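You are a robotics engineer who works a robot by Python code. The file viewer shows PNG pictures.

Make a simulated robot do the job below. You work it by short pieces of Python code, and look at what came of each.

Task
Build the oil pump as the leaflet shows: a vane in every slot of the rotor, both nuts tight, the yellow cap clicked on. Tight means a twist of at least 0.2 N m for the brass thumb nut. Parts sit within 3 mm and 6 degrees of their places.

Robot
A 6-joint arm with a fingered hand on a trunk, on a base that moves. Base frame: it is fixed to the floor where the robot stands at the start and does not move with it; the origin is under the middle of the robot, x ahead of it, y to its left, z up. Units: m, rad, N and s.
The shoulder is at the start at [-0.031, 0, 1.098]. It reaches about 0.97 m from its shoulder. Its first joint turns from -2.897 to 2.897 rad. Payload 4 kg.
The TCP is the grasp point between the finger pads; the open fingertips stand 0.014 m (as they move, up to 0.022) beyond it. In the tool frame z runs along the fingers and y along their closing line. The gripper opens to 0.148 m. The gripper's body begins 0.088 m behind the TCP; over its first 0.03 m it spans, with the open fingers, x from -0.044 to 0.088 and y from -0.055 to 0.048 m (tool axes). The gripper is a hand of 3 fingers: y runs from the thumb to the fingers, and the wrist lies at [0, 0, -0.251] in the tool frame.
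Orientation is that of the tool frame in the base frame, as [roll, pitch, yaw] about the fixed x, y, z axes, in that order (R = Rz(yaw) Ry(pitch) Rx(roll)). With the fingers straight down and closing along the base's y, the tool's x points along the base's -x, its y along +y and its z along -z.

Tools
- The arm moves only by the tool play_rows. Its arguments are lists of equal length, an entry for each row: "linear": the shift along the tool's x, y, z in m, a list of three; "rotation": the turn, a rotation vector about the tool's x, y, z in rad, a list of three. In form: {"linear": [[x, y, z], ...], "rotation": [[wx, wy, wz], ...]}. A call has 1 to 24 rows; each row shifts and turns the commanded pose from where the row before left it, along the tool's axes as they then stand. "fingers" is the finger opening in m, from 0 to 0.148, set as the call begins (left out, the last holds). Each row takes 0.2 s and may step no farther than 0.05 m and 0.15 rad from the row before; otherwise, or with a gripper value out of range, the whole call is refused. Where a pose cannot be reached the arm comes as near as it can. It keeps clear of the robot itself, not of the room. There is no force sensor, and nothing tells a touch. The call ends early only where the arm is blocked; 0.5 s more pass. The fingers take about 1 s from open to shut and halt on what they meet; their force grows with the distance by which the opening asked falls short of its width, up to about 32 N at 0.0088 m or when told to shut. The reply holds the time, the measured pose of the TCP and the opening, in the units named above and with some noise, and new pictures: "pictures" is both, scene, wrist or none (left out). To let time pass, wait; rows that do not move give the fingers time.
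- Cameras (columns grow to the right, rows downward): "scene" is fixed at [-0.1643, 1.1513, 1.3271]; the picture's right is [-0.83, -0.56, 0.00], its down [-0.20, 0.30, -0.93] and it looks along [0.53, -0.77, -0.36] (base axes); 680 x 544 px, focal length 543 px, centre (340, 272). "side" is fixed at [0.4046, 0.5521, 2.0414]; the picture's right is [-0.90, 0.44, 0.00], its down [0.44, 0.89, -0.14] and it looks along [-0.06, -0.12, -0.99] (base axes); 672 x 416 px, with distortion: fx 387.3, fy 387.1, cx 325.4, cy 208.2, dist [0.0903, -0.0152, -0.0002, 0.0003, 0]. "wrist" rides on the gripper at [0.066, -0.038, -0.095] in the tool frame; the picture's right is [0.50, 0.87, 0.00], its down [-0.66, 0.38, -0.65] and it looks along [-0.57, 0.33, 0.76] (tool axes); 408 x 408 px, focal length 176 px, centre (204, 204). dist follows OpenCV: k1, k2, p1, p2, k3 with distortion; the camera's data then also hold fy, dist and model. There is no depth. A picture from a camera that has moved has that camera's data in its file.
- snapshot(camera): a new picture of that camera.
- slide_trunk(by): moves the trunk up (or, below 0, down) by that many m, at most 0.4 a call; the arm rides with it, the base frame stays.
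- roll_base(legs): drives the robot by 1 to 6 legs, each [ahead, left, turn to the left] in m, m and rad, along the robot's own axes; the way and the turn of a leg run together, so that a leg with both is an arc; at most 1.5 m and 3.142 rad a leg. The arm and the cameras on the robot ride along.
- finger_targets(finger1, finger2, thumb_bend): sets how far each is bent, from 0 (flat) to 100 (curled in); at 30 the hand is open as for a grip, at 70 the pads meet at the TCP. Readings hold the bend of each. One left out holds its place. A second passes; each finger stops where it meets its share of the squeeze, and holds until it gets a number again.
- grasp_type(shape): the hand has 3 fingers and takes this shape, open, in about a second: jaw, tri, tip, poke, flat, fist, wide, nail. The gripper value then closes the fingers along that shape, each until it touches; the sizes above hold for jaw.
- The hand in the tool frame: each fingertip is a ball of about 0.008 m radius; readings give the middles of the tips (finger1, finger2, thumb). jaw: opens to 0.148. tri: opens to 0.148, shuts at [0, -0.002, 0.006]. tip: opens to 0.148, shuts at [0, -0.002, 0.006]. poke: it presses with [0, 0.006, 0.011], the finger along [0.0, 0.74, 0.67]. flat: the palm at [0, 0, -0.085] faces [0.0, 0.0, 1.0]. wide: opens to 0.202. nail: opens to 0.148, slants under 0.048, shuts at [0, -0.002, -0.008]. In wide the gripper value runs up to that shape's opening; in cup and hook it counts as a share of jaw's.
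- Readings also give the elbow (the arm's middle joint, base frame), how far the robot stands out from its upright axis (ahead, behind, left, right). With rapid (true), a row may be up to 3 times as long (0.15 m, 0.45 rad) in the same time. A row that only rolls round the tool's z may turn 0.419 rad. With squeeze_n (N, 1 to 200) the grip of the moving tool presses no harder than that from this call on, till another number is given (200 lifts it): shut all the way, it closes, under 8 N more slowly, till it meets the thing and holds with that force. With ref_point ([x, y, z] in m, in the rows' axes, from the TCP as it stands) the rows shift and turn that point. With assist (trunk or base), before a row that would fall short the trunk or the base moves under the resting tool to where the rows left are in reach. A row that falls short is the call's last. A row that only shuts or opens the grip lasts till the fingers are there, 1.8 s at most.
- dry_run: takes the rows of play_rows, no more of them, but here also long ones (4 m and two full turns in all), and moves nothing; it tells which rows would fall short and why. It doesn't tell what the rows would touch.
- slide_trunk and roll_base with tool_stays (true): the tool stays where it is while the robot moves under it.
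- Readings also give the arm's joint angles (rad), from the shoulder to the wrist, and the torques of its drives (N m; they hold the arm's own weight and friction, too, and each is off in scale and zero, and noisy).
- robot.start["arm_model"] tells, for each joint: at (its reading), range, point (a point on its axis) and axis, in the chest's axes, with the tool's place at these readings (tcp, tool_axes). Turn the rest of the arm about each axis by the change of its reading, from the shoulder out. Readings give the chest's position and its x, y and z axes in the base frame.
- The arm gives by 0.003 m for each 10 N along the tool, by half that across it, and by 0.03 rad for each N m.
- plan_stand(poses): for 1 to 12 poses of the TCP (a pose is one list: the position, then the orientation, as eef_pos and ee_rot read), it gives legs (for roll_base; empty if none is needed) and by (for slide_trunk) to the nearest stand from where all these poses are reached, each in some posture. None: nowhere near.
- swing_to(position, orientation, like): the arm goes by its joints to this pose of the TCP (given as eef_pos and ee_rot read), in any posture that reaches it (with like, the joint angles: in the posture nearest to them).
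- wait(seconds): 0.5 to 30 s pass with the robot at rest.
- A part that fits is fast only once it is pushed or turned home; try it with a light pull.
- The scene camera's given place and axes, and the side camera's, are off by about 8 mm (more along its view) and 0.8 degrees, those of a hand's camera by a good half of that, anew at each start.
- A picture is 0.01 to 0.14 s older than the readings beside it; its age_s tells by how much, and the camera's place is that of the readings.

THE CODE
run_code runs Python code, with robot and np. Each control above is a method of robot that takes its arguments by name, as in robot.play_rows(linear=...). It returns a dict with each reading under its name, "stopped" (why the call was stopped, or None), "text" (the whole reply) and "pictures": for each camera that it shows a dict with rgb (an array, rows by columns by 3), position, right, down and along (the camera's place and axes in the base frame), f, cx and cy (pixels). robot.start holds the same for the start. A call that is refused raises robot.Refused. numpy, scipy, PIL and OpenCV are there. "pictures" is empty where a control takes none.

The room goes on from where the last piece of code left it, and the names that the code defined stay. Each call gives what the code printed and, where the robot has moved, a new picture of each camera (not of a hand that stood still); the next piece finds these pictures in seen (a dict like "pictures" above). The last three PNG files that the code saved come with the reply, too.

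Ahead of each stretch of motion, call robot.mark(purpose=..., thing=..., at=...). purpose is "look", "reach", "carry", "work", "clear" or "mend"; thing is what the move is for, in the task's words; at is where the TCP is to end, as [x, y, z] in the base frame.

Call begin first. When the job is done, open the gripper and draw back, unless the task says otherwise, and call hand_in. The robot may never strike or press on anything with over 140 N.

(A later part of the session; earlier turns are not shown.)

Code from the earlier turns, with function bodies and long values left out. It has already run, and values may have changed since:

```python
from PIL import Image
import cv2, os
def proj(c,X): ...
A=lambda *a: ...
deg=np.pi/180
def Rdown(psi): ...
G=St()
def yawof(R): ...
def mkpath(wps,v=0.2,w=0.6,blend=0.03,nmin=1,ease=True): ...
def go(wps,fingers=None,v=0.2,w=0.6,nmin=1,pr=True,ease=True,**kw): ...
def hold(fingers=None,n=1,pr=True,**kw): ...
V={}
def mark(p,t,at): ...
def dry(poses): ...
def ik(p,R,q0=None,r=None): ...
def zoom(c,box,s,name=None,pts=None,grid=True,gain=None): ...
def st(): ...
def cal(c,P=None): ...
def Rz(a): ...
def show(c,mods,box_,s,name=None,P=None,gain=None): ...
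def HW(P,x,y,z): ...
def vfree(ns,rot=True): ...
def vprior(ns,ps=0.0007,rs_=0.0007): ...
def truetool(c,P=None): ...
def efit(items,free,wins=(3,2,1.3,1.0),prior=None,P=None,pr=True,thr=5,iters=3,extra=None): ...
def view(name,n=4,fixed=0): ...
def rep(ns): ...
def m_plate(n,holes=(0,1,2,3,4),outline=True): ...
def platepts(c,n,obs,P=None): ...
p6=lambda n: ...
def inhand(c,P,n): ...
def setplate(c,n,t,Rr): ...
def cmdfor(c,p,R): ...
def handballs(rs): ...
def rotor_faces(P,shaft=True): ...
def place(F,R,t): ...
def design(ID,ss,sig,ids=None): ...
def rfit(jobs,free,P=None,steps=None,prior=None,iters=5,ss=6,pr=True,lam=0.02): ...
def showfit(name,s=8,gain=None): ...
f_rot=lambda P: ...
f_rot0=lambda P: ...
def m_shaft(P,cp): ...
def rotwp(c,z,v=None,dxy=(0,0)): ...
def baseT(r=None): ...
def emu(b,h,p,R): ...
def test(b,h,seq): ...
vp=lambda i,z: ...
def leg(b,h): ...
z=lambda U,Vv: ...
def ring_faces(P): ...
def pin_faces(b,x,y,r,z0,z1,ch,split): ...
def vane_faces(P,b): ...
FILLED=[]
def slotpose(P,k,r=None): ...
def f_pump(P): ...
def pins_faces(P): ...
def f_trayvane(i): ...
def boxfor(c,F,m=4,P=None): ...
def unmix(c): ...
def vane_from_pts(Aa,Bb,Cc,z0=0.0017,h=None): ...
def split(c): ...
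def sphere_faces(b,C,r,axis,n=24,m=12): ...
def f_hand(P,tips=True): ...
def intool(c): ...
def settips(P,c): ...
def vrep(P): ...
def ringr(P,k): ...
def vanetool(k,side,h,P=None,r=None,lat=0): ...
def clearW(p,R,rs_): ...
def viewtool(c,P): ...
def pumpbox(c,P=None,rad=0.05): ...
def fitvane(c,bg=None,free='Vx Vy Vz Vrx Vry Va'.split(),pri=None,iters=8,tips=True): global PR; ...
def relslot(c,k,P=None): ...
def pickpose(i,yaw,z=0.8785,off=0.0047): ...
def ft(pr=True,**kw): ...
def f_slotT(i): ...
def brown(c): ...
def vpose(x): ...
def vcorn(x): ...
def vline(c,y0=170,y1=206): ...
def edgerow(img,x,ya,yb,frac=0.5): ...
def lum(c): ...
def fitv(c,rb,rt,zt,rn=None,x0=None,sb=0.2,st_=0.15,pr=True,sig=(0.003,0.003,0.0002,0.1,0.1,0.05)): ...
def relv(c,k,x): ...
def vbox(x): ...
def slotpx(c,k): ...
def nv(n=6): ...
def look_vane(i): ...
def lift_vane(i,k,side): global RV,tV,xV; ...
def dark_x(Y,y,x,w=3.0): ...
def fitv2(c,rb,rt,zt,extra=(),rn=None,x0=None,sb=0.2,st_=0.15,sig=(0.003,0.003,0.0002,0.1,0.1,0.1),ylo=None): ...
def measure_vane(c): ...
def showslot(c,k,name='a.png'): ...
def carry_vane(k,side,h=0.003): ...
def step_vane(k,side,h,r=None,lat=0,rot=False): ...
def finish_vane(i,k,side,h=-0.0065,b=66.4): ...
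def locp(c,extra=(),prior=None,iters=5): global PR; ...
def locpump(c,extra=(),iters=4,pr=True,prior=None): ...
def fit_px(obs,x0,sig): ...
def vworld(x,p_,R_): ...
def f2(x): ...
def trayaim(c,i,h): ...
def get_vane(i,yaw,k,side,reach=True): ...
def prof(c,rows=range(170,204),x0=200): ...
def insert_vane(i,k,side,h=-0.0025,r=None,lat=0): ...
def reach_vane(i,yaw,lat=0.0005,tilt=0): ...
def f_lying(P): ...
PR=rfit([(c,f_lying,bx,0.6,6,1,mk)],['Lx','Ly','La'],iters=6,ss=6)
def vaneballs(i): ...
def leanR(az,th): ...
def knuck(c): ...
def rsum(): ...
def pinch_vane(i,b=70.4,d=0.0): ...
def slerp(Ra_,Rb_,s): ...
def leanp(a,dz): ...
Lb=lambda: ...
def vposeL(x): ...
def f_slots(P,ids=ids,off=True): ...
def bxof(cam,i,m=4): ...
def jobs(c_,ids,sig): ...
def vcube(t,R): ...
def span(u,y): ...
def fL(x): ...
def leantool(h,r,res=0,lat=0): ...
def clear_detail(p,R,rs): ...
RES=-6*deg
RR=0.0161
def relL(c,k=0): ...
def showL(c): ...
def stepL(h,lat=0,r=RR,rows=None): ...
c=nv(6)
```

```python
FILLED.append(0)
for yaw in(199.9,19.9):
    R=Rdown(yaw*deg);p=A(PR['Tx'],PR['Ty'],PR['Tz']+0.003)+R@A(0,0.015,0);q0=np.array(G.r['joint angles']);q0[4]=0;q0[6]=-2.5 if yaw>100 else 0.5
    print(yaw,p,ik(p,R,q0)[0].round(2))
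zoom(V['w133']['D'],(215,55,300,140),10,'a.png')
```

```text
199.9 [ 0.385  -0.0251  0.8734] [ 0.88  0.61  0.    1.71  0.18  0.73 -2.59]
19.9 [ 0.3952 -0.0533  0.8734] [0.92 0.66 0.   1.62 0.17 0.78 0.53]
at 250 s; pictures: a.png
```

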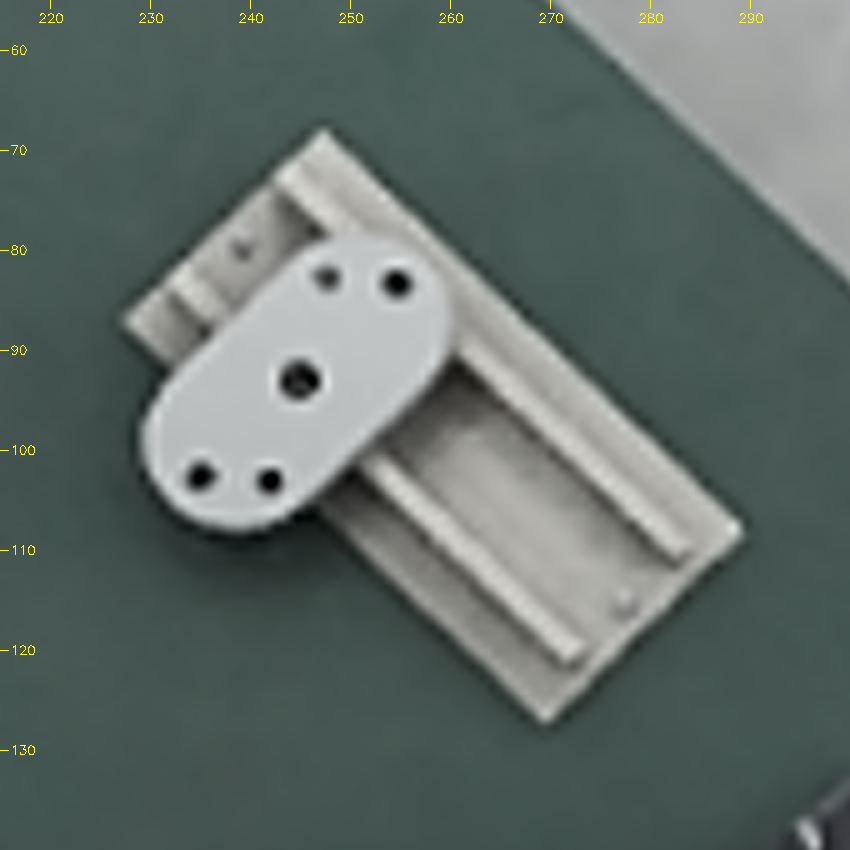

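```python
for n,c_ in V.items():
    if 'r' in c_ and 'cmd' in c_ and c_['r']['opening']>0.04:
        p_,R_=truetool(c_);print(n,c_['r']['clock'],p_.round(4),round(yawof(R_)/deg,1),(R_[:2,2]/deg).round(1),c_['r']['opening'],c_['r']['fingertips'],c_['r']['joint torques'][1])
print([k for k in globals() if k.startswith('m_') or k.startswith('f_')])
```

```text
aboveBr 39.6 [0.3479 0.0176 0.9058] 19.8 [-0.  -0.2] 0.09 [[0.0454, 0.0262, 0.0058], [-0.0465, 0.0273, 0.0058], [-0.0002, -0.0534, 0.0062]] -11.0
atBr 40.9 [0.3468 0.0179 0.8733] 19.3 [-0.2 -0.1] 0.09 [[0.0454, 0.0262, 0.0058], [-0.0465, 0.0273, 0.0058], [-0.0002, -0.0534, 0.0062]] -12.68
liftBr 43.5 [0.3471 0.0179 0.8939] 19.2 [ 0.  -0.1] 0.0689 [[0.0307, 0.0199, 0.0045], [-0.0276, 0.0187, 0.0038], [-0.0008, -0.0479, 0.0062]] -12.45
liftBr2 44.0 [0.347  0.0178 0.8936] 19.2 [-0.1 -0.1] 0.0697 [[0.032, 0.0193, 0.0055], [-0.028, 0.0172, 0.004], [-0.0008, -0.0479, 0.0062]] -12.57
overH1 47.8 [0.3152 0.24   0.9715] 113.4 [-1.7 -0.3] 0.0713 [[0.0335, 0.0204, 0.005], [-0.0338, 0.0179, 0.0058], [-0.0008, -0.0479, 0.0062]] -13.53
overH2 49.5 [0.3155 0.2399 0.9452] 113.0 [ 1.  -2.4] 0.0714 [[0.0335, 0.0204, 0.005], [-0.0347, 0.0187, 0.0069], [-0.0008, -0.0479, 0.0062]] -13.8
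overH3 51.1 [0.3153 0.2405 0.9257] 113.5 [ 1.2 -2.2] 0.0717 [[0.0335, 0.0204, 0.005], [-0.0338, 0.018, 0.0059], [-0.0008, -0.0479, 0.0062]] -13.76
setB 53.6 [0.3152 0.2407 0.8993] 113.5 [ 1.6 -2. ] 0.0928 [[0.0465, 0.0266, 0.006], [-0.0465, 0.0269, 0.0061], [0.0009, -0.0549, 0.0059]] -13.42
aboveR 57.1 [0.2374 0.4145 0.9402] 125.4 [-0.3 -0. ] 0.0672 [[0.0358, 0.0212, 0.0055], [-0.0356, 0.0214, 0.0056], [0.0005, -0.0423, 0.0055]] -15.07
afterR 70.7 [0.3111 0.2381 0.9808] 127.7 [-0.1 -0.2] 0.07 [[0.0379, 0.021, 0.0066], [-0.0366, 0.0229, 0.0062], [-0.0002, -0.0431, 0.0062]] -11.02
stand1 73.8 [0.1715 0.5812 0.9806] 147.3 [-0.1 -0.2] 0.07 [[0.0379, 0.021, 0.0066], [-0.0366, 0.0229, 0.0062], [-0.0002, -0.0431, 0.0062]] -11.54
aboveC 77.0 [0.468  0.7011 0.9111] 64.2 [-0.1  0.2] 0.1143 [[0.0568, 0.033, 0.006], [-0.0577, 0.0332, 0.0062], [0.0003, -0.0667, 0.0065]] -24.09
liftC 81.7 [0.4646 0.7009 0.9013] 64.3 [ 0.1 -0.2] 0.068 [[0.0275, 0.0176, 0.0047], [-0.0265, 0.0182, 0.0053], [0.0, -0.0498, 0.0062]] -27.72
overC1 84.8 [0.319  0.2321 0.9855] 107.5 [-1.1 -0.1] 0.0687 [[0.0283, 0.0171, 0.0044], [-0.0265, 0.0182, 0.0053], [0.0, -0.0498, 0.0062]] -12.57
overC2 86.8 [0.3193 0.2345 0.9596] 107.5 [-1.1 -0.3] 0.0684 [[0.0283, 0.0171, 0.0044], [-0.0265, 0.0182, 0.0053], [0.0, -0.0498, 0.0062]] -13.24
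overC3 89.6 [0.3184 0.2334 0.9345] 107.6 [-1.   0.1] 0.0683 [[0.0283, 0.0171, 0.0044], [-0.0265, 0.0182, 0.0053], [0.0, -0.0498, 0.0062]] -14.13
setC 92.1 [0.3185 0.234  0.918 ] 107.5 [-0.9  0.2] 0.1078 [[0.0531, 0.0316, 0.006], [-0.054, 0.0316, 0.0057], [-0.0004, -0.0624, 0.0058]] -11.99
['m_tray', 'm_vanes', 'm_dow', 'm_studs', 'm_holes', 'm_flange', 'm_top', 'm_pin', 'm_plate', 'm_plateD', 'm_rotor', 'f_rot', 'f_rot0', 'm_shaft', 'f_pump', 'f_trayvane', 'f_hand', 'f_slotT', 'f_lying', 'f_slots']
at 250 s; pictures: none, as the robot has not moved
```

```python
c=V['liftBr2'];c2=V['w118']
RT=Rz(PR['Ta']);cT=A(PR['Tx'],PR['Ty'],0)
def gridT(z,xs,ys): return np.array([cT+RT@A(x,y,z) for x in xs for y in ys])
def rect(c,z,box=(-0.085,0.075,-0.08,0.14),s=4500):
    xs=np.arange(box[0],box[1],1/s);ys=np.arange(box[3],box[2],-1/s);X,Yy=np.meshgrid(xs,ys)
    Pw=cT+np.stack([X,Yy,np.full_like(X,z)],-1).reshape(-1,3)@RT.T;u=proj(cal(c),Pw).reshape(*X.shape,2).astype(np.float32)-0.5
    o=np.ascontiguousarray(np.clip(cv2.remap(c['f32'].astype(np.float32),u[...,0],u[...,1],cv2.INTER_CUBIC),0,255).astype(np.uint8))
    for x in np.arange(-0.08,0.07,0.02): i=int((x-box[0])*s);cv2.line(o,(i,0),(i,o.shape[0]),(255,255,0),1);cv2.putText(o,f'{x*1000:.0f}',(i+2,14),0,0.45,(255,0,0),1)
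    for y in np.arange(-0.06,0.14,0.02): i=int((box[3]-y)*s);cv2.putText(o,f'{y*1000:.0f}',(2,i),0,0.45,(255,0,0),1);cv2.line(o,(0,i),(30,i),(255,255,0),1)
    return o
Image.fromarray(np.hstack([rect(V['aboveBr'],0.8644),rect(V['w133']['D'],0.8644)])).save('a.png')
Image.fromarray(np.hstack([rect(V['w101'],0.8644),rect(V['w135'],0.8644)])).save('b.png')
```

```text
at 250 s; pictures: a.png, b.png
```

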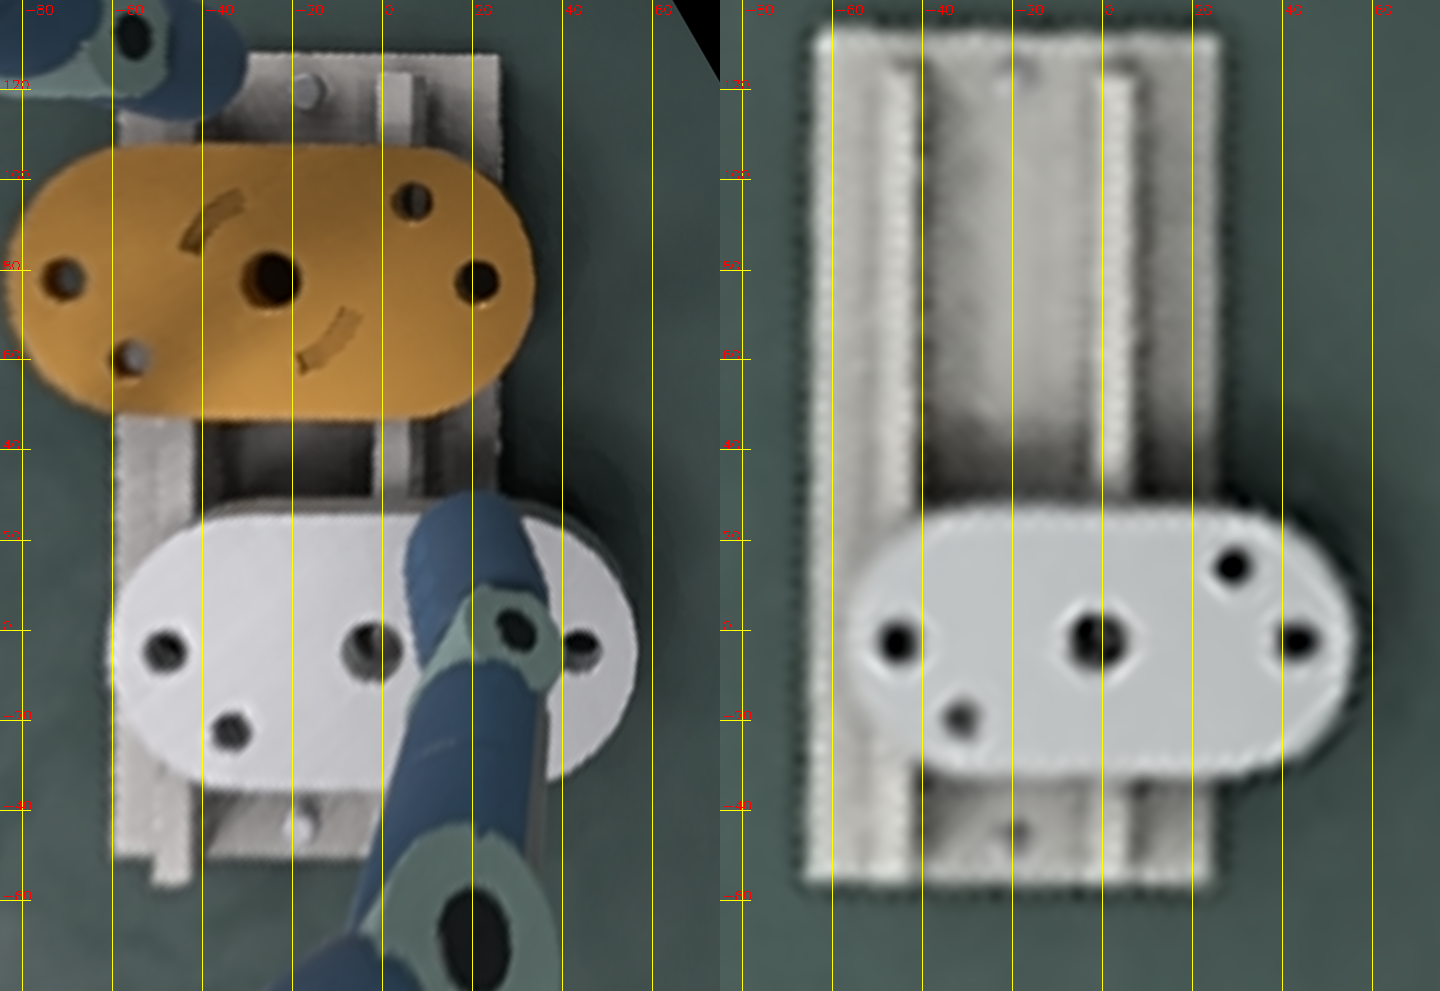

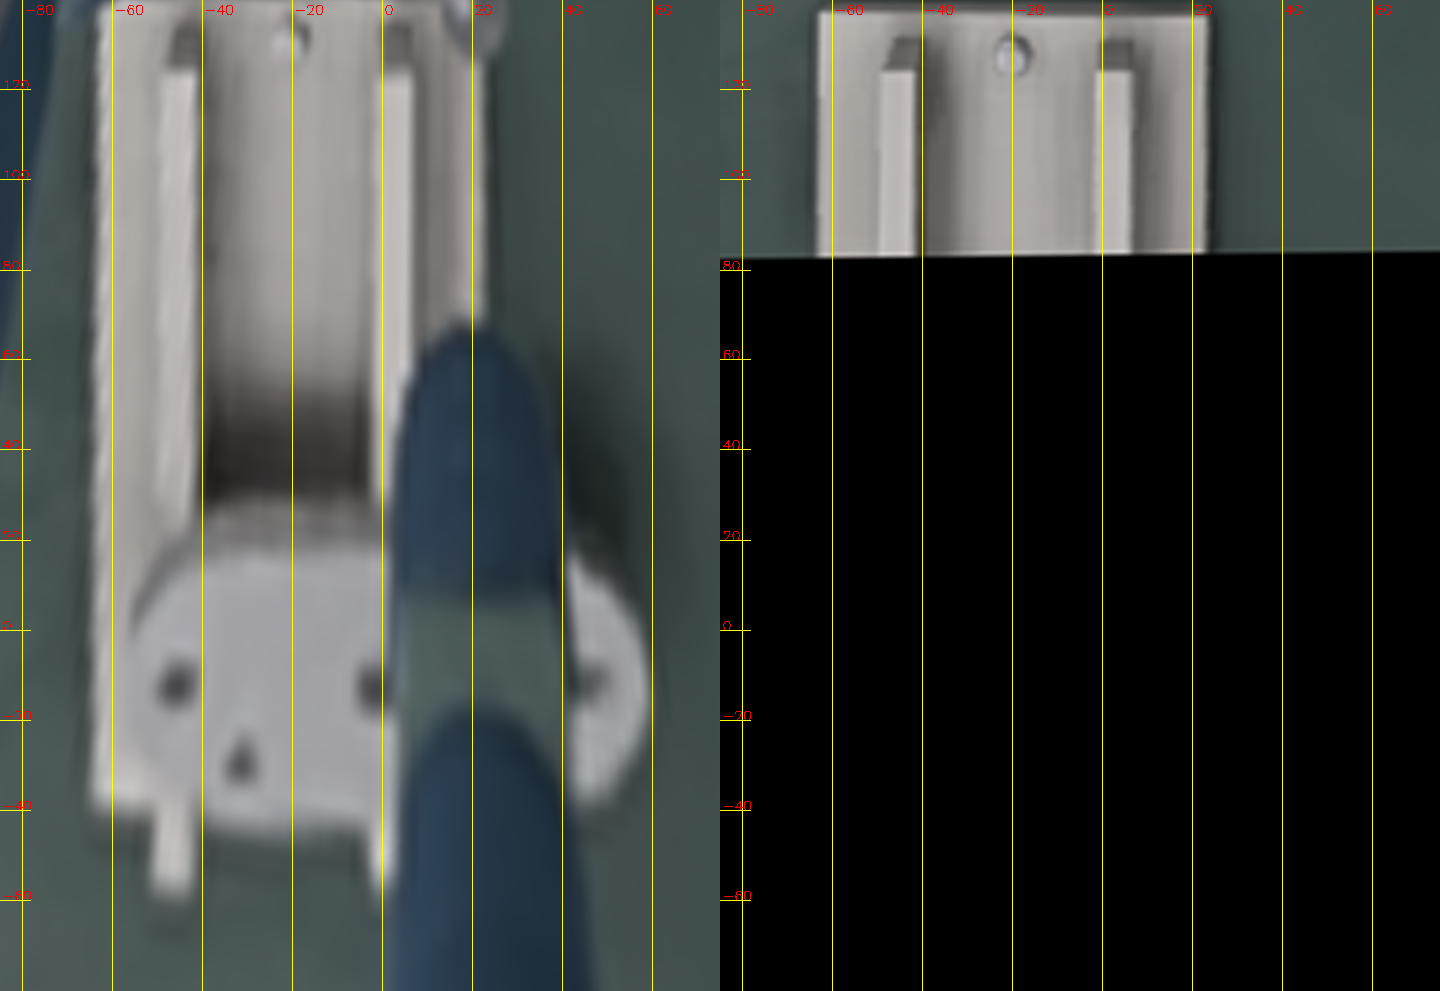

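```python
def tri2(L):
    Am=np.zeros((3,3));b=np.zeros(3)
    for c_,X in L:
        o=cal(c_)['position'];d=X-o;d/=np.linalg.norm(d);M=np.eye(3)-np.outer(d,d);Am+=M;b+=M@o
    return np.linalg.solve(Am,b)
W_=lambda x,y:cT+RT@A(x/1000,y/1000,0.8644)
X=tri2([(V['aboveBr'],W_(-17,119.7)),(V['w135'],W_(-20,126.8)),(V['w101'],W_(-20.5,130)),(V['w133']['D'],W_(-20,123.5))]);print('screw',RT.T@(X-cT))
X=tri2([(V['aboveBr'],W_(26,127.7)),(V['w135'],W_(23.5,136.5)),(V['w133']['D'],W_(26,132))]);print('base corner',RT.T@(X-cT))
X=tri2([(V['aboveBr'],W_(-1,123.7)),(V['w135'],W_(-1.5,124.3)),(V['w101'],W_(-0.5,123.7))]);print('rail corner',RT.T@(X-cT))
Ry=Rdown(PR['Ta']+np.pi);TP=lambda x,y,z:cT+RT@A(x/1000,y/1000,z)
q=G.p.copy()
wps=[(q+A(0,0,0.025),None,0.1),(A(q[0],q[1],0.995),None),(TP(-2,10,0.97),slerp(G.R,Ry,0.9)),(TP(-2,-41,0.905),Ry),(TP(-2,-41,0.8737),Ry,0.07)]
path=mkpath(wps,0.22,0.6);print(len(path),dry(path)['text'])
M=Rz(PR['hyaw']).T
for p_,R_ in path[:9]: print(p_.round(3),[round(clearW(p_,R_,[r,0.082,r])*1000) for r in(0.014,0.03,0.05,0.082)],[round(float((handballs([r,0.082,r])[0]@R_.T+p_)[:,2].min()),3) for r in(0.014,0.082)])
```

```text
screw [-0.0213  0.1202  0.8564]
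base corner [0.0241 0.1286 0.8543]
rail corner [-0.001   0.1238  0.8643]
17 every row is in reach
fingertips at the last pose, as now bent (base frame): [[0.39, -0.075, 0.865], [0.456, -0.015, 0.865], [0.409, -0.093, 0.865]]
[0.292 0.256 0.94 ] [4, 15, 32, 32] [0.885, 0.885]
[0.292 0.256 0.962] [18, 31, 32, 32] [0.907, 0.907]
[0.295 0.247 0.987] [24, 24, 24, 24] [0.933, 0.933]
[0.303 0.221 0.992] [0, 0, 0, 0] [0.941, 0.941]
[0.313 0.19  0.989] [8, 8, 8, 8] [0.942, 0.942]
[0.323 0.159 0.987] [14, 14, 14, 14] [0.944, 0.944]
[0.334 0.127 0.984] [10, 10, 10, 10] [0.946, 0.946]
[0.344 0.096 0.981] [33, 33, 33, 33] [0.949, 0.949]
[0.354 0.065 0.978] [65, 65, 65, 65] [0.951, 0.951]
at 250 s; pictures: scene, wrist, side
```

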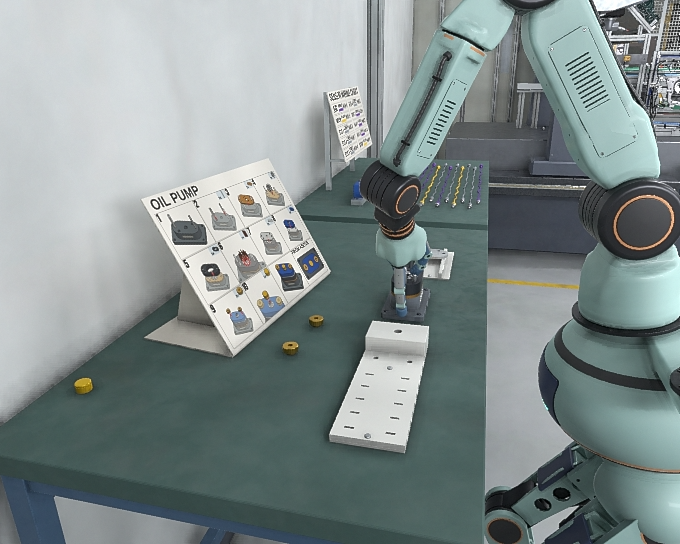

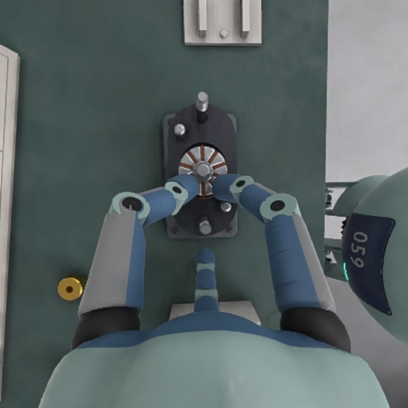

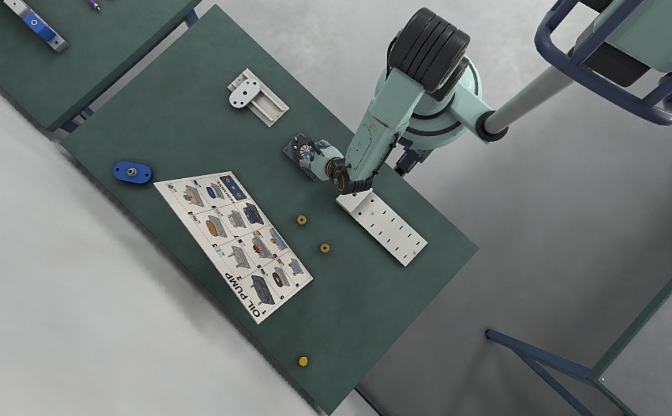

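```python
off=A(0.0012,-0.0005,-0.0006)
wps=[(q+A(0,0,0.025),None,0.1),(A(q[0],q[1],0.995),Rdown(243*deg)),(TP(0,20,0.975),slerp(G.R,Ry,0.95)),(TP(-0.5,-41.2,0.905)-off,Ry),(TP(-0.5,-41.2,0.8737)-off,Ry,0.08)]
path=mkpath(wps,0.22,0.7)
print(min(clearW(p_,R_,[0.082]*3) for p_,R_ in path[2:]))
mark('reach','steel plate',TP(-0.5,-41.2,0.8737))
go(wps,v=0.22,w=0.7,fingers=0.148,squeeze_n=30)
c=nv(6);st()
PR=efit([(c,m_plate('T'))],vfree([c['name']]),prior=vprior([c['name']],0.001,0.0005),wins=(3,2,1.2,1));rep([c['name']])
p_,R_=truetool(c);print('tips in plate frame',(np.array(G.r['fingertips'])@R_.T+p_-cT)@RT)
show(c,[m_plate('T')],None,5,'a.png')
```

```text
0.037451838841284425
t=254.0 pos=[ 0.4038 -0.0765  0.8728] yaw=-159.80 meas-cmd(mm)=[ 1.34  1.13 -1.5 ] rot(deg)=[0.02 0.37 0.32] open=0.1477 j=[0.944, 0.709, 0.0, 1.525, 0.166, 0.827, -2.634] stop=None
  cam-tool [ 0.4046 -0.0786  0.8729] yaw -159.70 tilt [-0.32  0.04] true-cmd mm [ 2.11 -0.95 -1.43] deg [0.05 0.32 0.43] tips [[0.0715, 0.0406, 0.0064], [-0.0711, 0.041, 0.0066], [0.0005, -0.0818, 0.0063]] tq [1.91, -19.71, 0.63, -4.65, -0.13, -0.32, -0.14]

rms [(100, 0.4)]
w140 [ 0.4054 -0.0786  0.8725] cam [-0.79  0.04  0.35] eef [-1.56  2.12  0.28] cmd [-2.9   0.99  1.78] tilt [-0.33  0.04] yaw -159.7
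tips in plate frame [[-0.0709 -0.0022  0.8666]
 [ 0.0717 -0.0007  0.8657]
 [ 0.001  -0.124   0.866 ]]
at 254 s; pictures: scene, wrist, side, a.png
```

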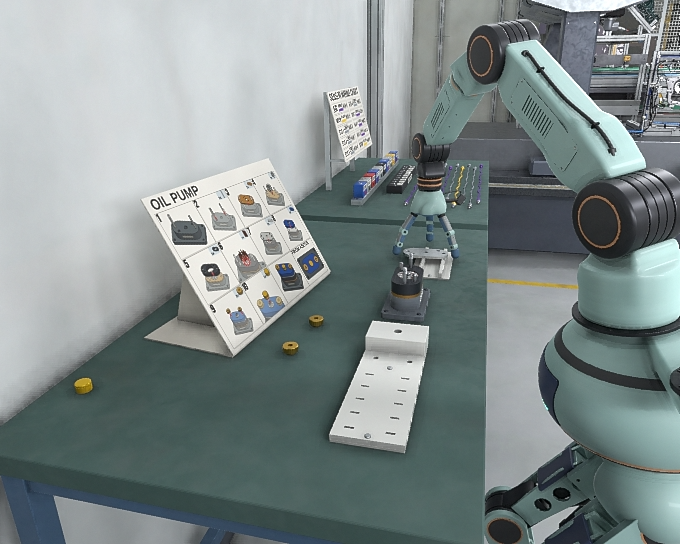

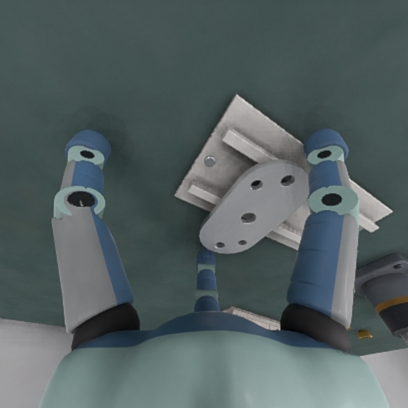

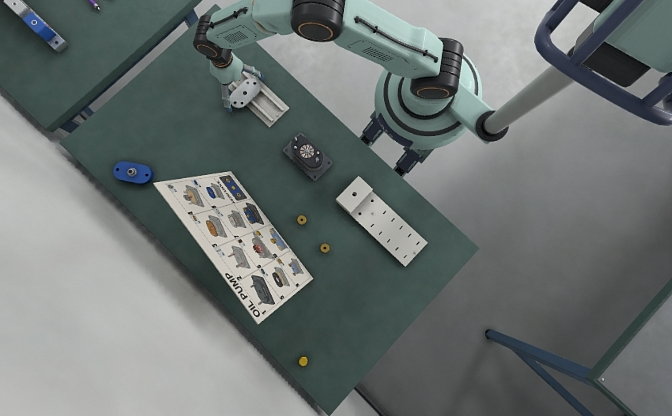

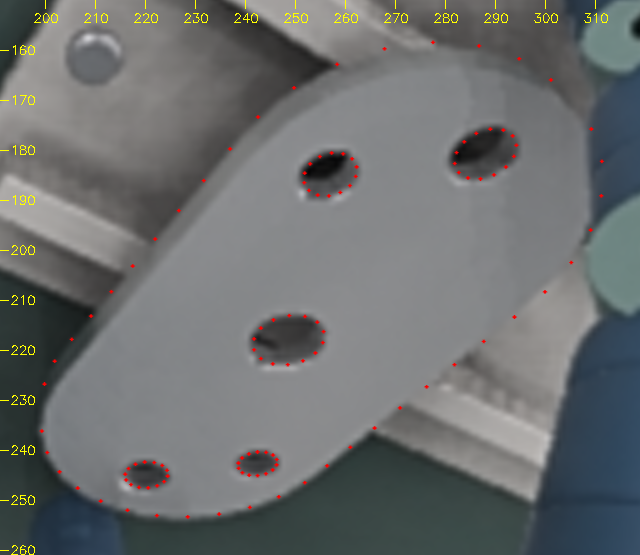

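```python
def tp(x,y,z): return cmdfor(c,TP(x,y,z),Ry)
mark('work','steel plate',TP(-28.3,-41,0.8736))
go([tp(-28.3,-40.9,0.8736)],v=0.04)
mark('reach','steel plate',TP(-21.5,12,0.8736))
go([tp(-21.5,-35,0.8736),tp(-21.5,12,0.8736)],v=0.12)
c=nv(6);st();n=c['name']
Q=dict(PR);Q['Tx'],Q['Ty']=TP(-21.5,0,0)[:2]
show(c,[m_plate('T')],(100,100,320,280),4.5,'a.png',P=Q)
```

```text
t=255.7 pos=[ 0.3757 -0.0855  0.8725] yaw=-160.20 meas-cmd(mm)=[ 1.18  0.81 -2.88] rot(deg)=[0.28 0.11 0.35] open=0.1477 j=[0.99, 0.672, 0.0, 1.609, 0.19, 0.782, -2.693] stop=None
t=257.0 pos=[ 0.3635 -0.0334  0.8723] yaw=-160.20 meas-cmd(mm)=[ 0.57  0.85 -3.08] rot(deg)=[0.28 0.11 0.35] open=0.1476 j=[0.922, 0.585, 0.0, 1.773, 0.197, 0.7, -2.642] stop=None
  cam-tool [ 0.3639 -0.034   0.8739] yaw -160.20 tilt [0.17 0.06] true-cmd mm [ 0.98  0.25 -1.48] deg [0.1  0.16 0.35] tips [[0.0715, 0.0406, 0.0064], [-0.0719, 0.041, 0.0054], [0.0005, -0.0818, 0.0063]] tq [2.48, -17.26, 0.79, -4.58, -0.09, -0.2, -0.21]
at 257 s; pictures: scene, wrist, side, a.png
```

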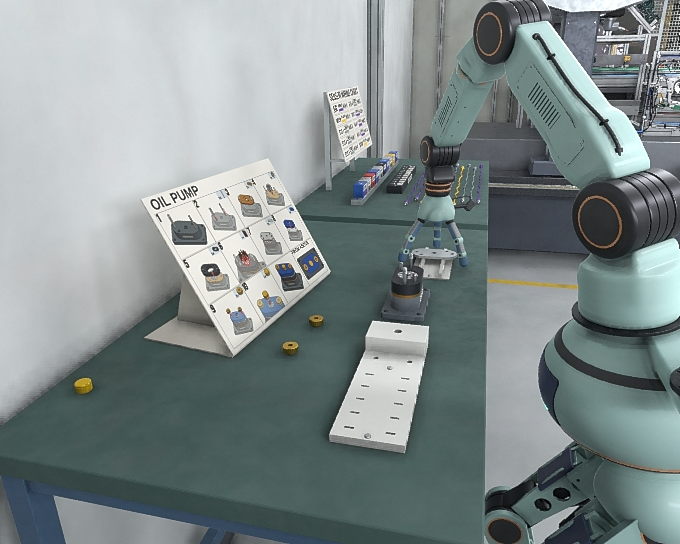

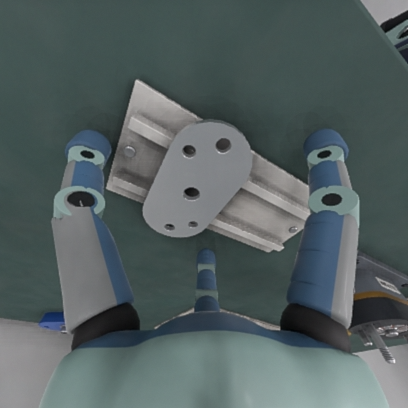

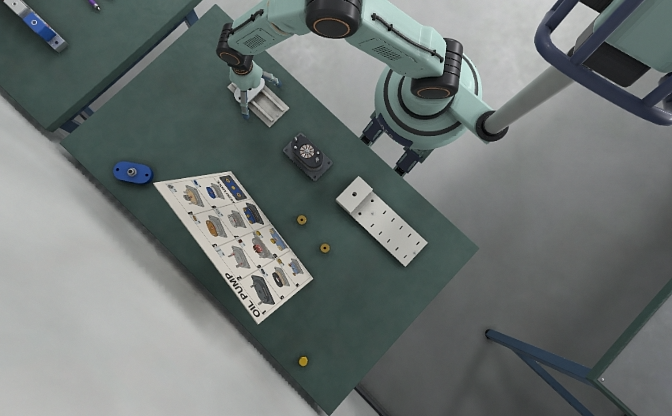

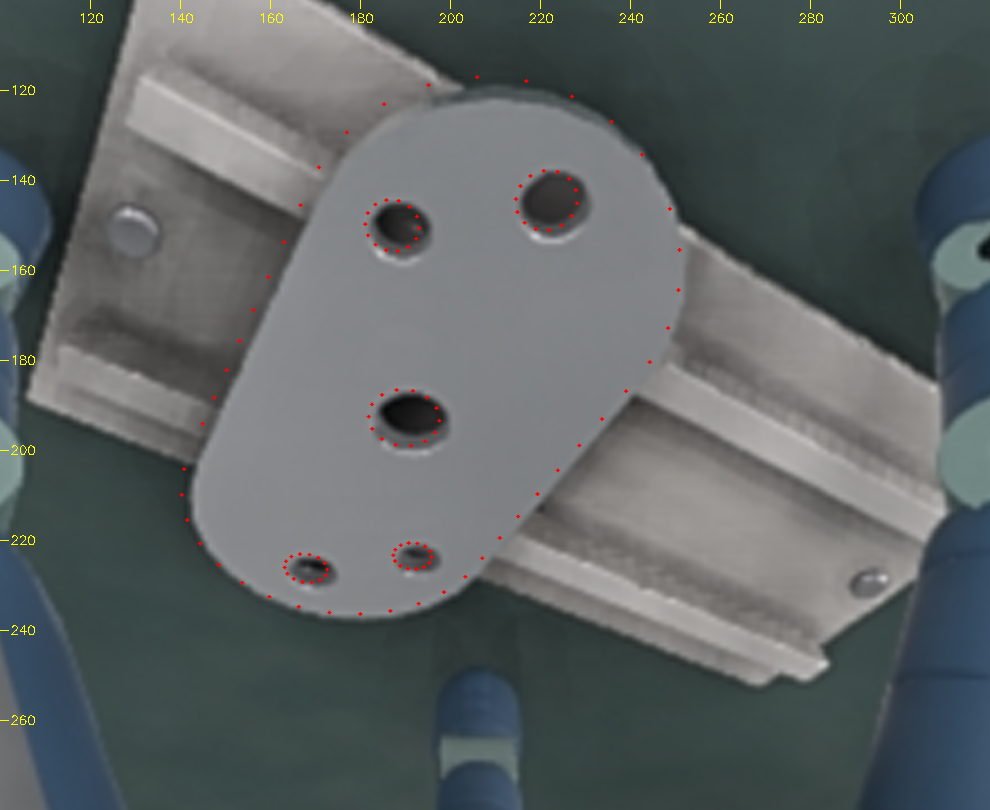

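```python
PR['Tx'],PR['Ty']=Q['Tx'],Q['Ty']
PR=efit([(c,m_plate('T'))],['Tx','Ty','Ta',n+'_1',n+'_2'],prior={n+'_1':(0,0.001),n+'_2':(0,0.001)},wins=(3,2,1.2,1));rep([n])
t,Rr=inhand(c,PR,'T')
if abs(t[0])<0.003 and -0.016<t[1]<-0.008 and -0.0 <t[2]<0.0045:
    hold(fingers=0.0,squeeze_n=12);st()
    mark('carry','steel plate',HW(PR,0,0,0.927))
    go([(G.p+A(0,0,0.014),None)],v=0.04)
    c=nv(6);st();n=c['name']
    setplate(c,'T',t,Rr);PR=efit([(c,m_plate('T'))],p6('T'),wins=(5,3,2,1.2,1));t,Rr=inhand(c,PR,'T')
    show(c,[m_plate('T')],(100,100,320,280),4.5,'a.png')
```

```text
Tx=0.36960(0.65) Ty=-0.04472(0.77) Ta=0.34818(1.50)
rms [(106, 0.39)]
w141 [ 0.3639 -0.034   0.874 ] cam [ 0.    0.   -0.13] eef [-0.4   0.59 -1.74] cmd [-0.98 -0.25  1.35] tilt [0.17 0.06] yaw -160.2
in hand mm [ -1.71 -12.02   3.62] rot deg [  0.28   0.   179.85]
t=261.5 pos=[ 0.3633 -0.0333  0.8754] yaw=-160.20 meas-cmd(mm)=[0.37 0.95 0.02] rot(deg)=[0.48 0.24 0.35] open=0.0736 j=[0.922, 0.583, 0.0, 1.77, 0.201, 0.707, -2.644] stop=None
  cam-tool [ 0.3633 -0.0337  0.8752] yaw -160.21 tilt [0.07 0.32] true-cmd mm [ 0.33  0.59 -0.19] deg [0.37 0.26 0.34] tips [[0.0309, 0.0162, 0.0048], [-0.0307, 0.0167, 0.0048], [0.0, -0.0537, 0.0061]] tq [2.44, -14.9, 0.55, -4.12, -0.3, -0.72, -0.18]
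t=262.8 pos=[ 0.3638 -0.0338  0.8869] yaw=-160.14 meas-cmd(mm)=[ 0.87  0.45 -2.48] rot(deg)=[0.24 0.22 0.4 ] open=0.0646 j=[0.925, 0.56, 0.0, 1.768, 0.192, 0.728, -2.637] stop=None
  cam-tool [ 0.3639 -0.0332  0.8867] yaw -160.15 tilt [0.12 0.14] true-cmd mm [ 0.95  1.04 -2.73] deg [0.19 0.21 0.4 ] tips [[0.0204, 0.0168, 0.0042], [-0.0177, 0.0129, 0.0025], [-0.0005, -0.054, 0.007]] tq [2.04, -16.91, 0.68, -4.93, -0.12, -0.27, -0.2]
Tx=0.36796(0.26) Ty=-0.04565(0.30) Tz=0.88624(0.68) Ta=0.33389(5.34) Trx=0.00711(16.00) Try=0.06345(13.25)
rms [(20, 0.59)]
in hand mm [  0.39 -13.09   0.39] rot deg [  -5.41   -2.35 -179.18]
at 263 s; pictures: scene, wrist, side, a.png
```

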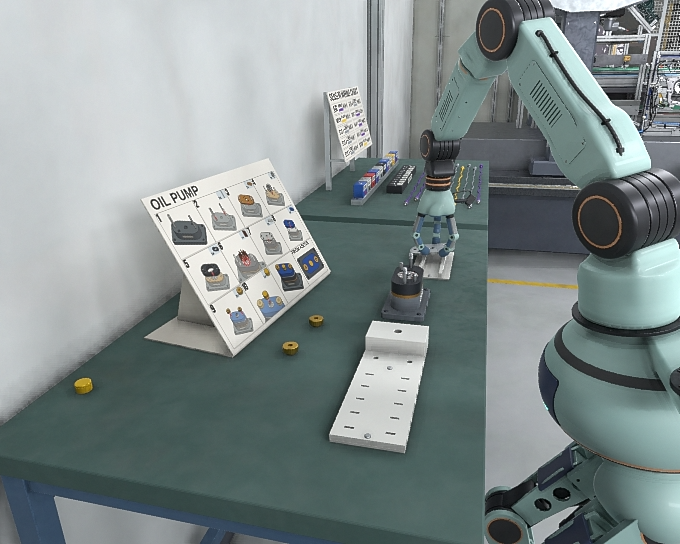

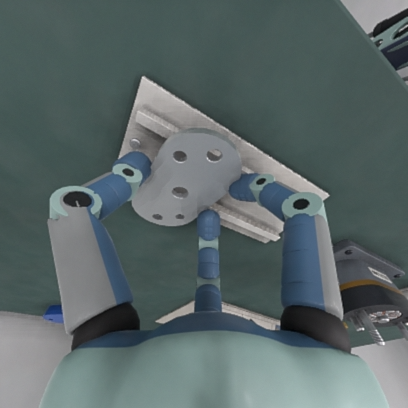

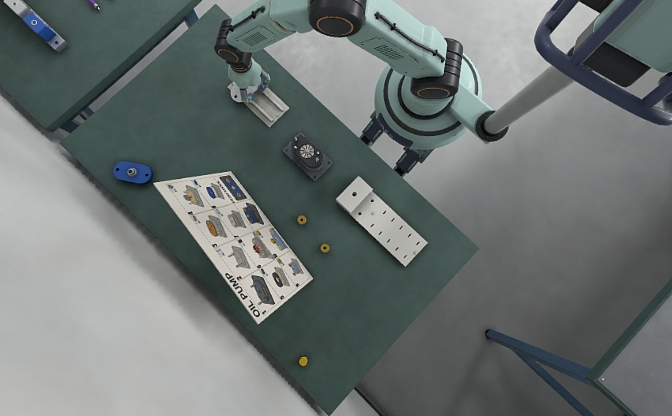

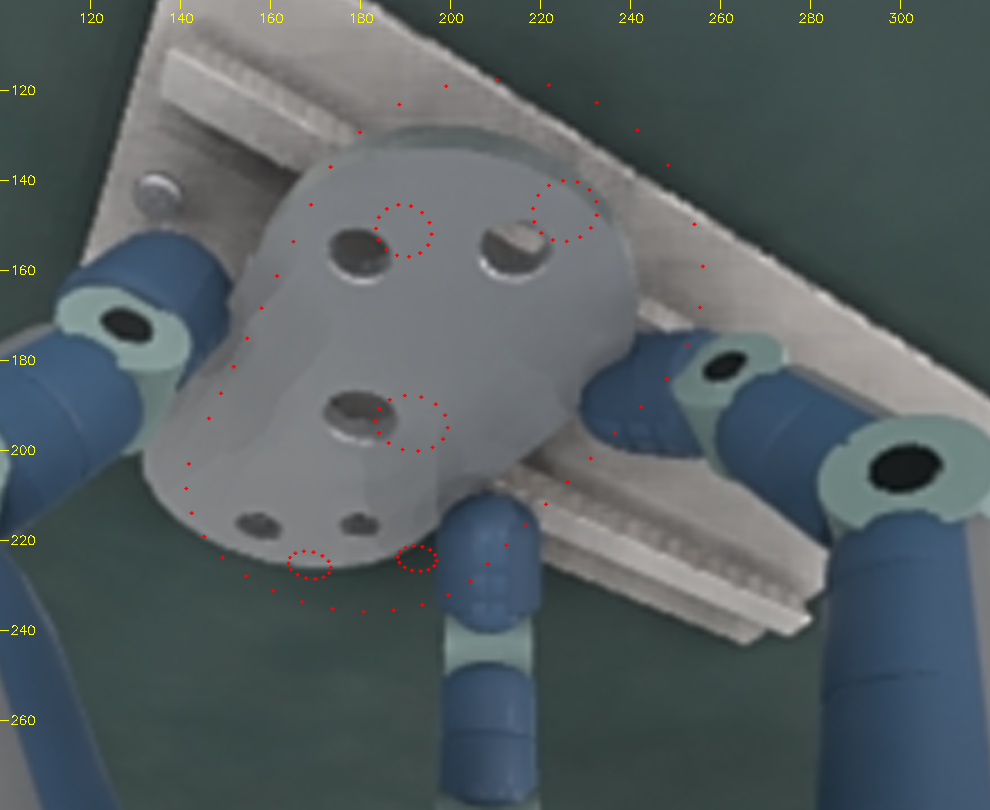

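```python
print({k:v for k,v in PR.items() if k.startswith('T')})
c=V['w142']; print(c.keys())
zoom(c,(100,100,300,300),4,'a.png')
st()
```

```text
{'Tx': np.float64(0.3679622521739158), 'Ty': np.float64(-0.04565318180045145), 'Tz': np.float64(0.8862378756618744), 'Ta': np.float64(0.33388892493211353), 'TC': np.float64(0.026763097454212383), 'TR': np.float64(0.029486220710604926), 'Tt': np.float64(0.005979865084459001), 'Tr0': np.float64(0.006052026195574735), 'Tr1': np.float64(0.0042897225610051114), 'Tr2': np.float64(0.003837631361581834), 'Trx': np.float64(0.0071144492557869), 'Try': np.float64(0.06344900888980219)}
dict_keys(['position', 'right', 'down', 'along', 'f', 'cx', 'cy', 'age_s', 'rgb', 'f32', 'name', 'r', 'cmd', 'mask'])
  cam-tool [ 0.3639 -0.0332  0.8867] yaw -160.15 tilt [0.12 0.14] true-cmd mm [ 0.95  1.04 -2.73] deg [0.19 0.21 0.4 ] tips [[0.0204, 0.0168, 0.0042], [-0.0177, 0.0129, 0.0025], [-0.0005, -0.054, 0.007]] tq [2.04, -16.91, 0.68, -4.93, -0.12, -0.27, -0.2]
at 263 s; pictures: a.png
```

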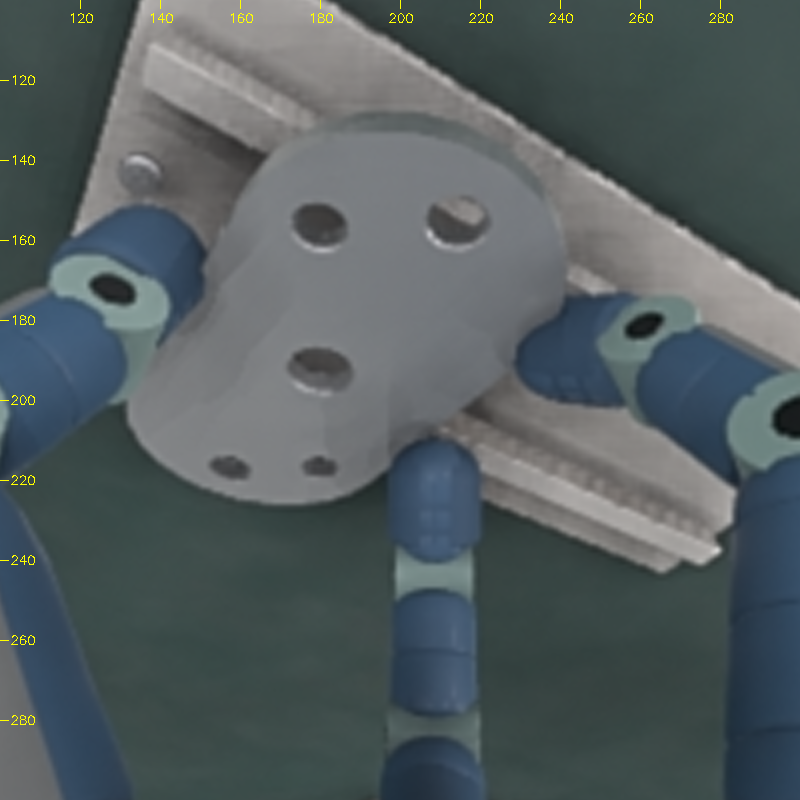

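```python
c=V['w142']
P=platepts(c,'T',{0:(180,192.5),2:(214.5,155),4:(180,156.5),1:(157.5,217),3:(180,216.5)})
print(p6('T'),[round(P[k],4) for k in p6('T')])
P=efit([(c,m_plate('T'))],p6('T'),P=P,wins=(2,1.3,1.0))
t,Rr=inhand(c,P,'T')
show(c,[m_plate('T')],(100,100,300,300),4,'a.png',P=P)
print(c.keys(), [k for k in V['w142'] ])
s=view('chk',n=4,fixed=4) if False else None
```

```text
['Tx', 'Ty', 'Tz', 'Ta', 'Trx', 'Try'] [np.float64(0.38), np.float64(-0.0472), np.float64(0.8746), np.float64(0.2346), np.float64(-0.0761), np.float64(0.1055)]
Tx=0.37828(0.14) Ty=-0.04848(0.12) Tz=0.87804(0.28) Ta=0.23616(1.92) Trx=-0.10077(4.89) Try=0.14036(3.16)
rms [(92, 0.39)]
in hand mm [ -8.34 -19.27   8.61] rot deg [ -14.44    5.04 -173.03]
dict_keys(['position', 'right', 'down', 'along', 'f', 'cx', 'cy', 'age_s', 'rgb', 'f32', 'name', 'r', 'cmd', 'mask']) ['position', 'right', 'down', 'along', 'f', 'cx', 'cy', 'age_s', 'rgb', 'f32', 'name', 'r', 'cmd', 'mask']
at 263 s; pictures: a.png
```

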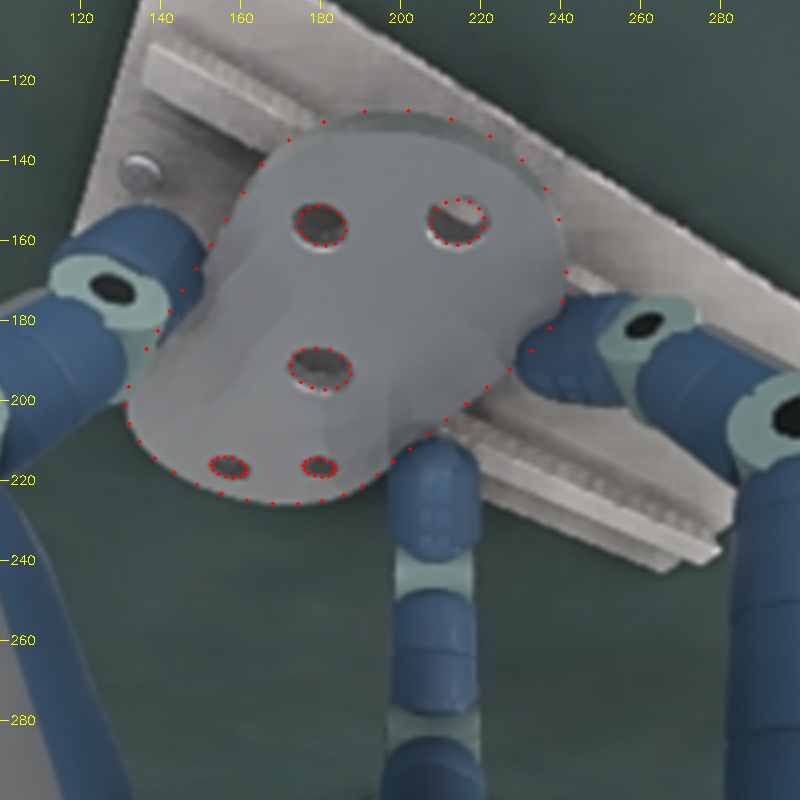

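```python
PR.update({k:P[k] for k in p6('T')})
p=G.p-A(0,0,0.006)
mark('mend','steel plate',p)
go([(p,None)],v=0.03);st()
hold(fingers=0.104);st()
c=nv();zoom(c,(90,90,310,310),4,'a.png');
```

```text
t=263.5 pos=[ 0.3643 -0.0335  0.8812] yaw=-160.14 meas-cmd(mm)=[ 1.37  0.75 -2.18] rot(deg)=[0.26 0.16 0.4 ] open=0.0651 j=[0.923, 0.569, 0.0, 1.77, 0.195, 0.717, -2.641] stop=None
  cam-tool [ 0.364  -0.0349  0.8809] yaw -160.21 tilt [0.2  0.28] true-cmd mm [ 1.05 -0.69 -2.52] deg [0.32 0.13 0.34] tips [[0.0212, 0.0143, 0.0051], [-0.0187, 0.011, 0.0037], [0.0005, -0.0552, 0.0052]] tq [2.1, -17.06, 0.67, -4.06, -0.12, -0.32, -0.18]
t=264.8 pos=[ 0.3642 -0.0335  0.881 ] yaw=-160.14 meas-cmd(mm)=[ 1.27  0.75 -2.38] rot(deg)=[0.24 0.22 0.4 ] open=0.1051 j=[0.923, 0.569, 0.0, 1.77, 0.194, 0.717, -2.639] stop=None
  cam-tool [ 0.3638 -0.0349  0.8807] yaw -160.22 tilt [0.17 0.24] true-cmd mm [ 0.9  -0.67 -2.69] deg [0.28 0.16 0.32] tips [[0.0518, 0.0303, 0.0062], [-0.0524, 0.0299, 0.0063], [-0.0002, -0.0614, 0.0061]] tq [1.9, -16.77, 0.6, -4.3, -0.18, -0.27, -0.17]
at 265 s; pictures: scene, wrist, side, a.png
```

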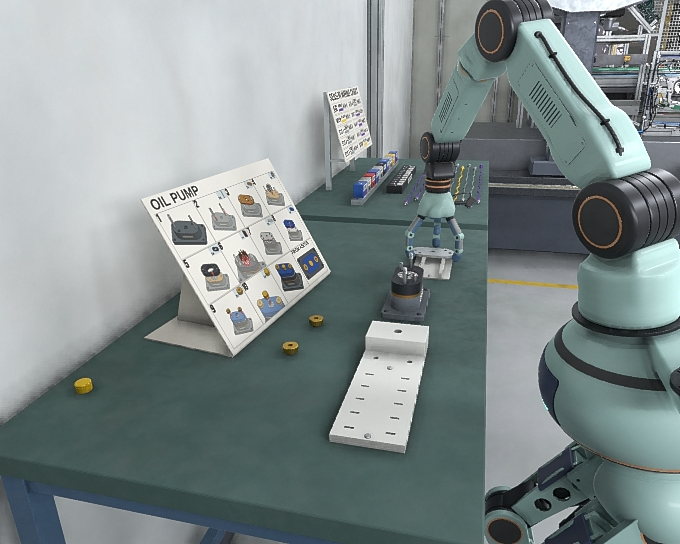

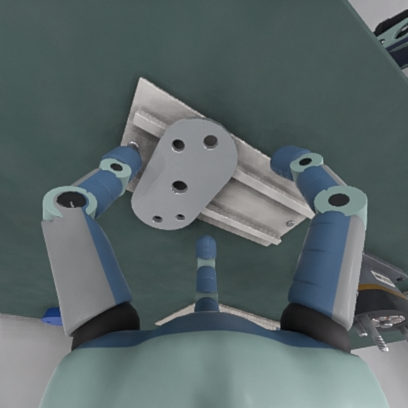

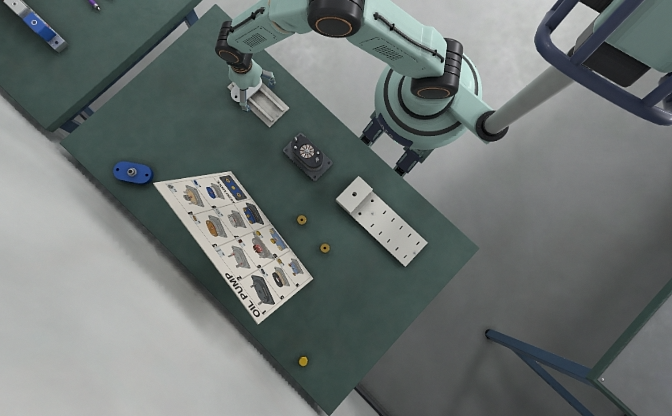

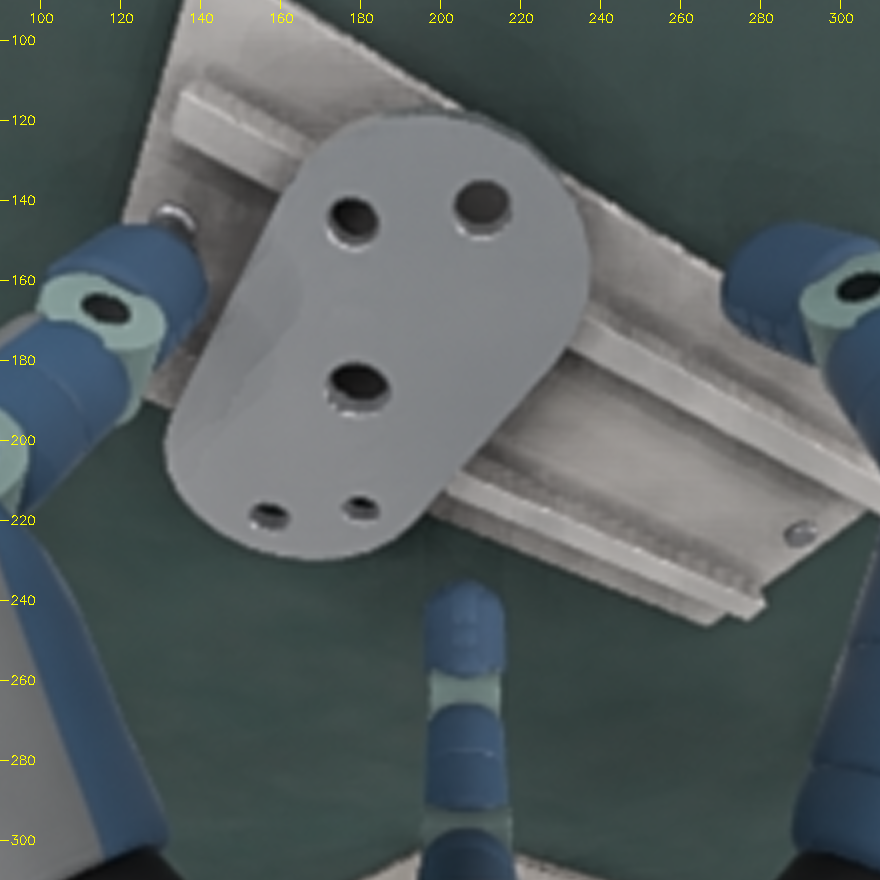

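```python
c=V['w143']
P=platepts(c,'T',{0:(179.5,187),2:(210.5,142),4:(178,145.5),1:(157,219),3:(180,217)})
P=efit([(c,m_plate('T'))],p6('T'),P=P,wins=(2,1.3,1.0))
t,Rr=inhand(c,P,'T')
show(c,[m_plate('T')],(100,100,300,300),4,'a.png',P=P)
```

```text
Tx=0.37729(0.09) Ty=-0.05233(0.07) Tz=0.86808(0.17) Ta=0.28339(1.55) Trx=0.00225(5.06) Try=-0.01353(3.06)
rms [(110, 0.4)]
in hand mm [ -6.72 -20.98  12.58] rot deg [   0.83    0.45 -176.46]
at 265 s; pictures: a.png
```

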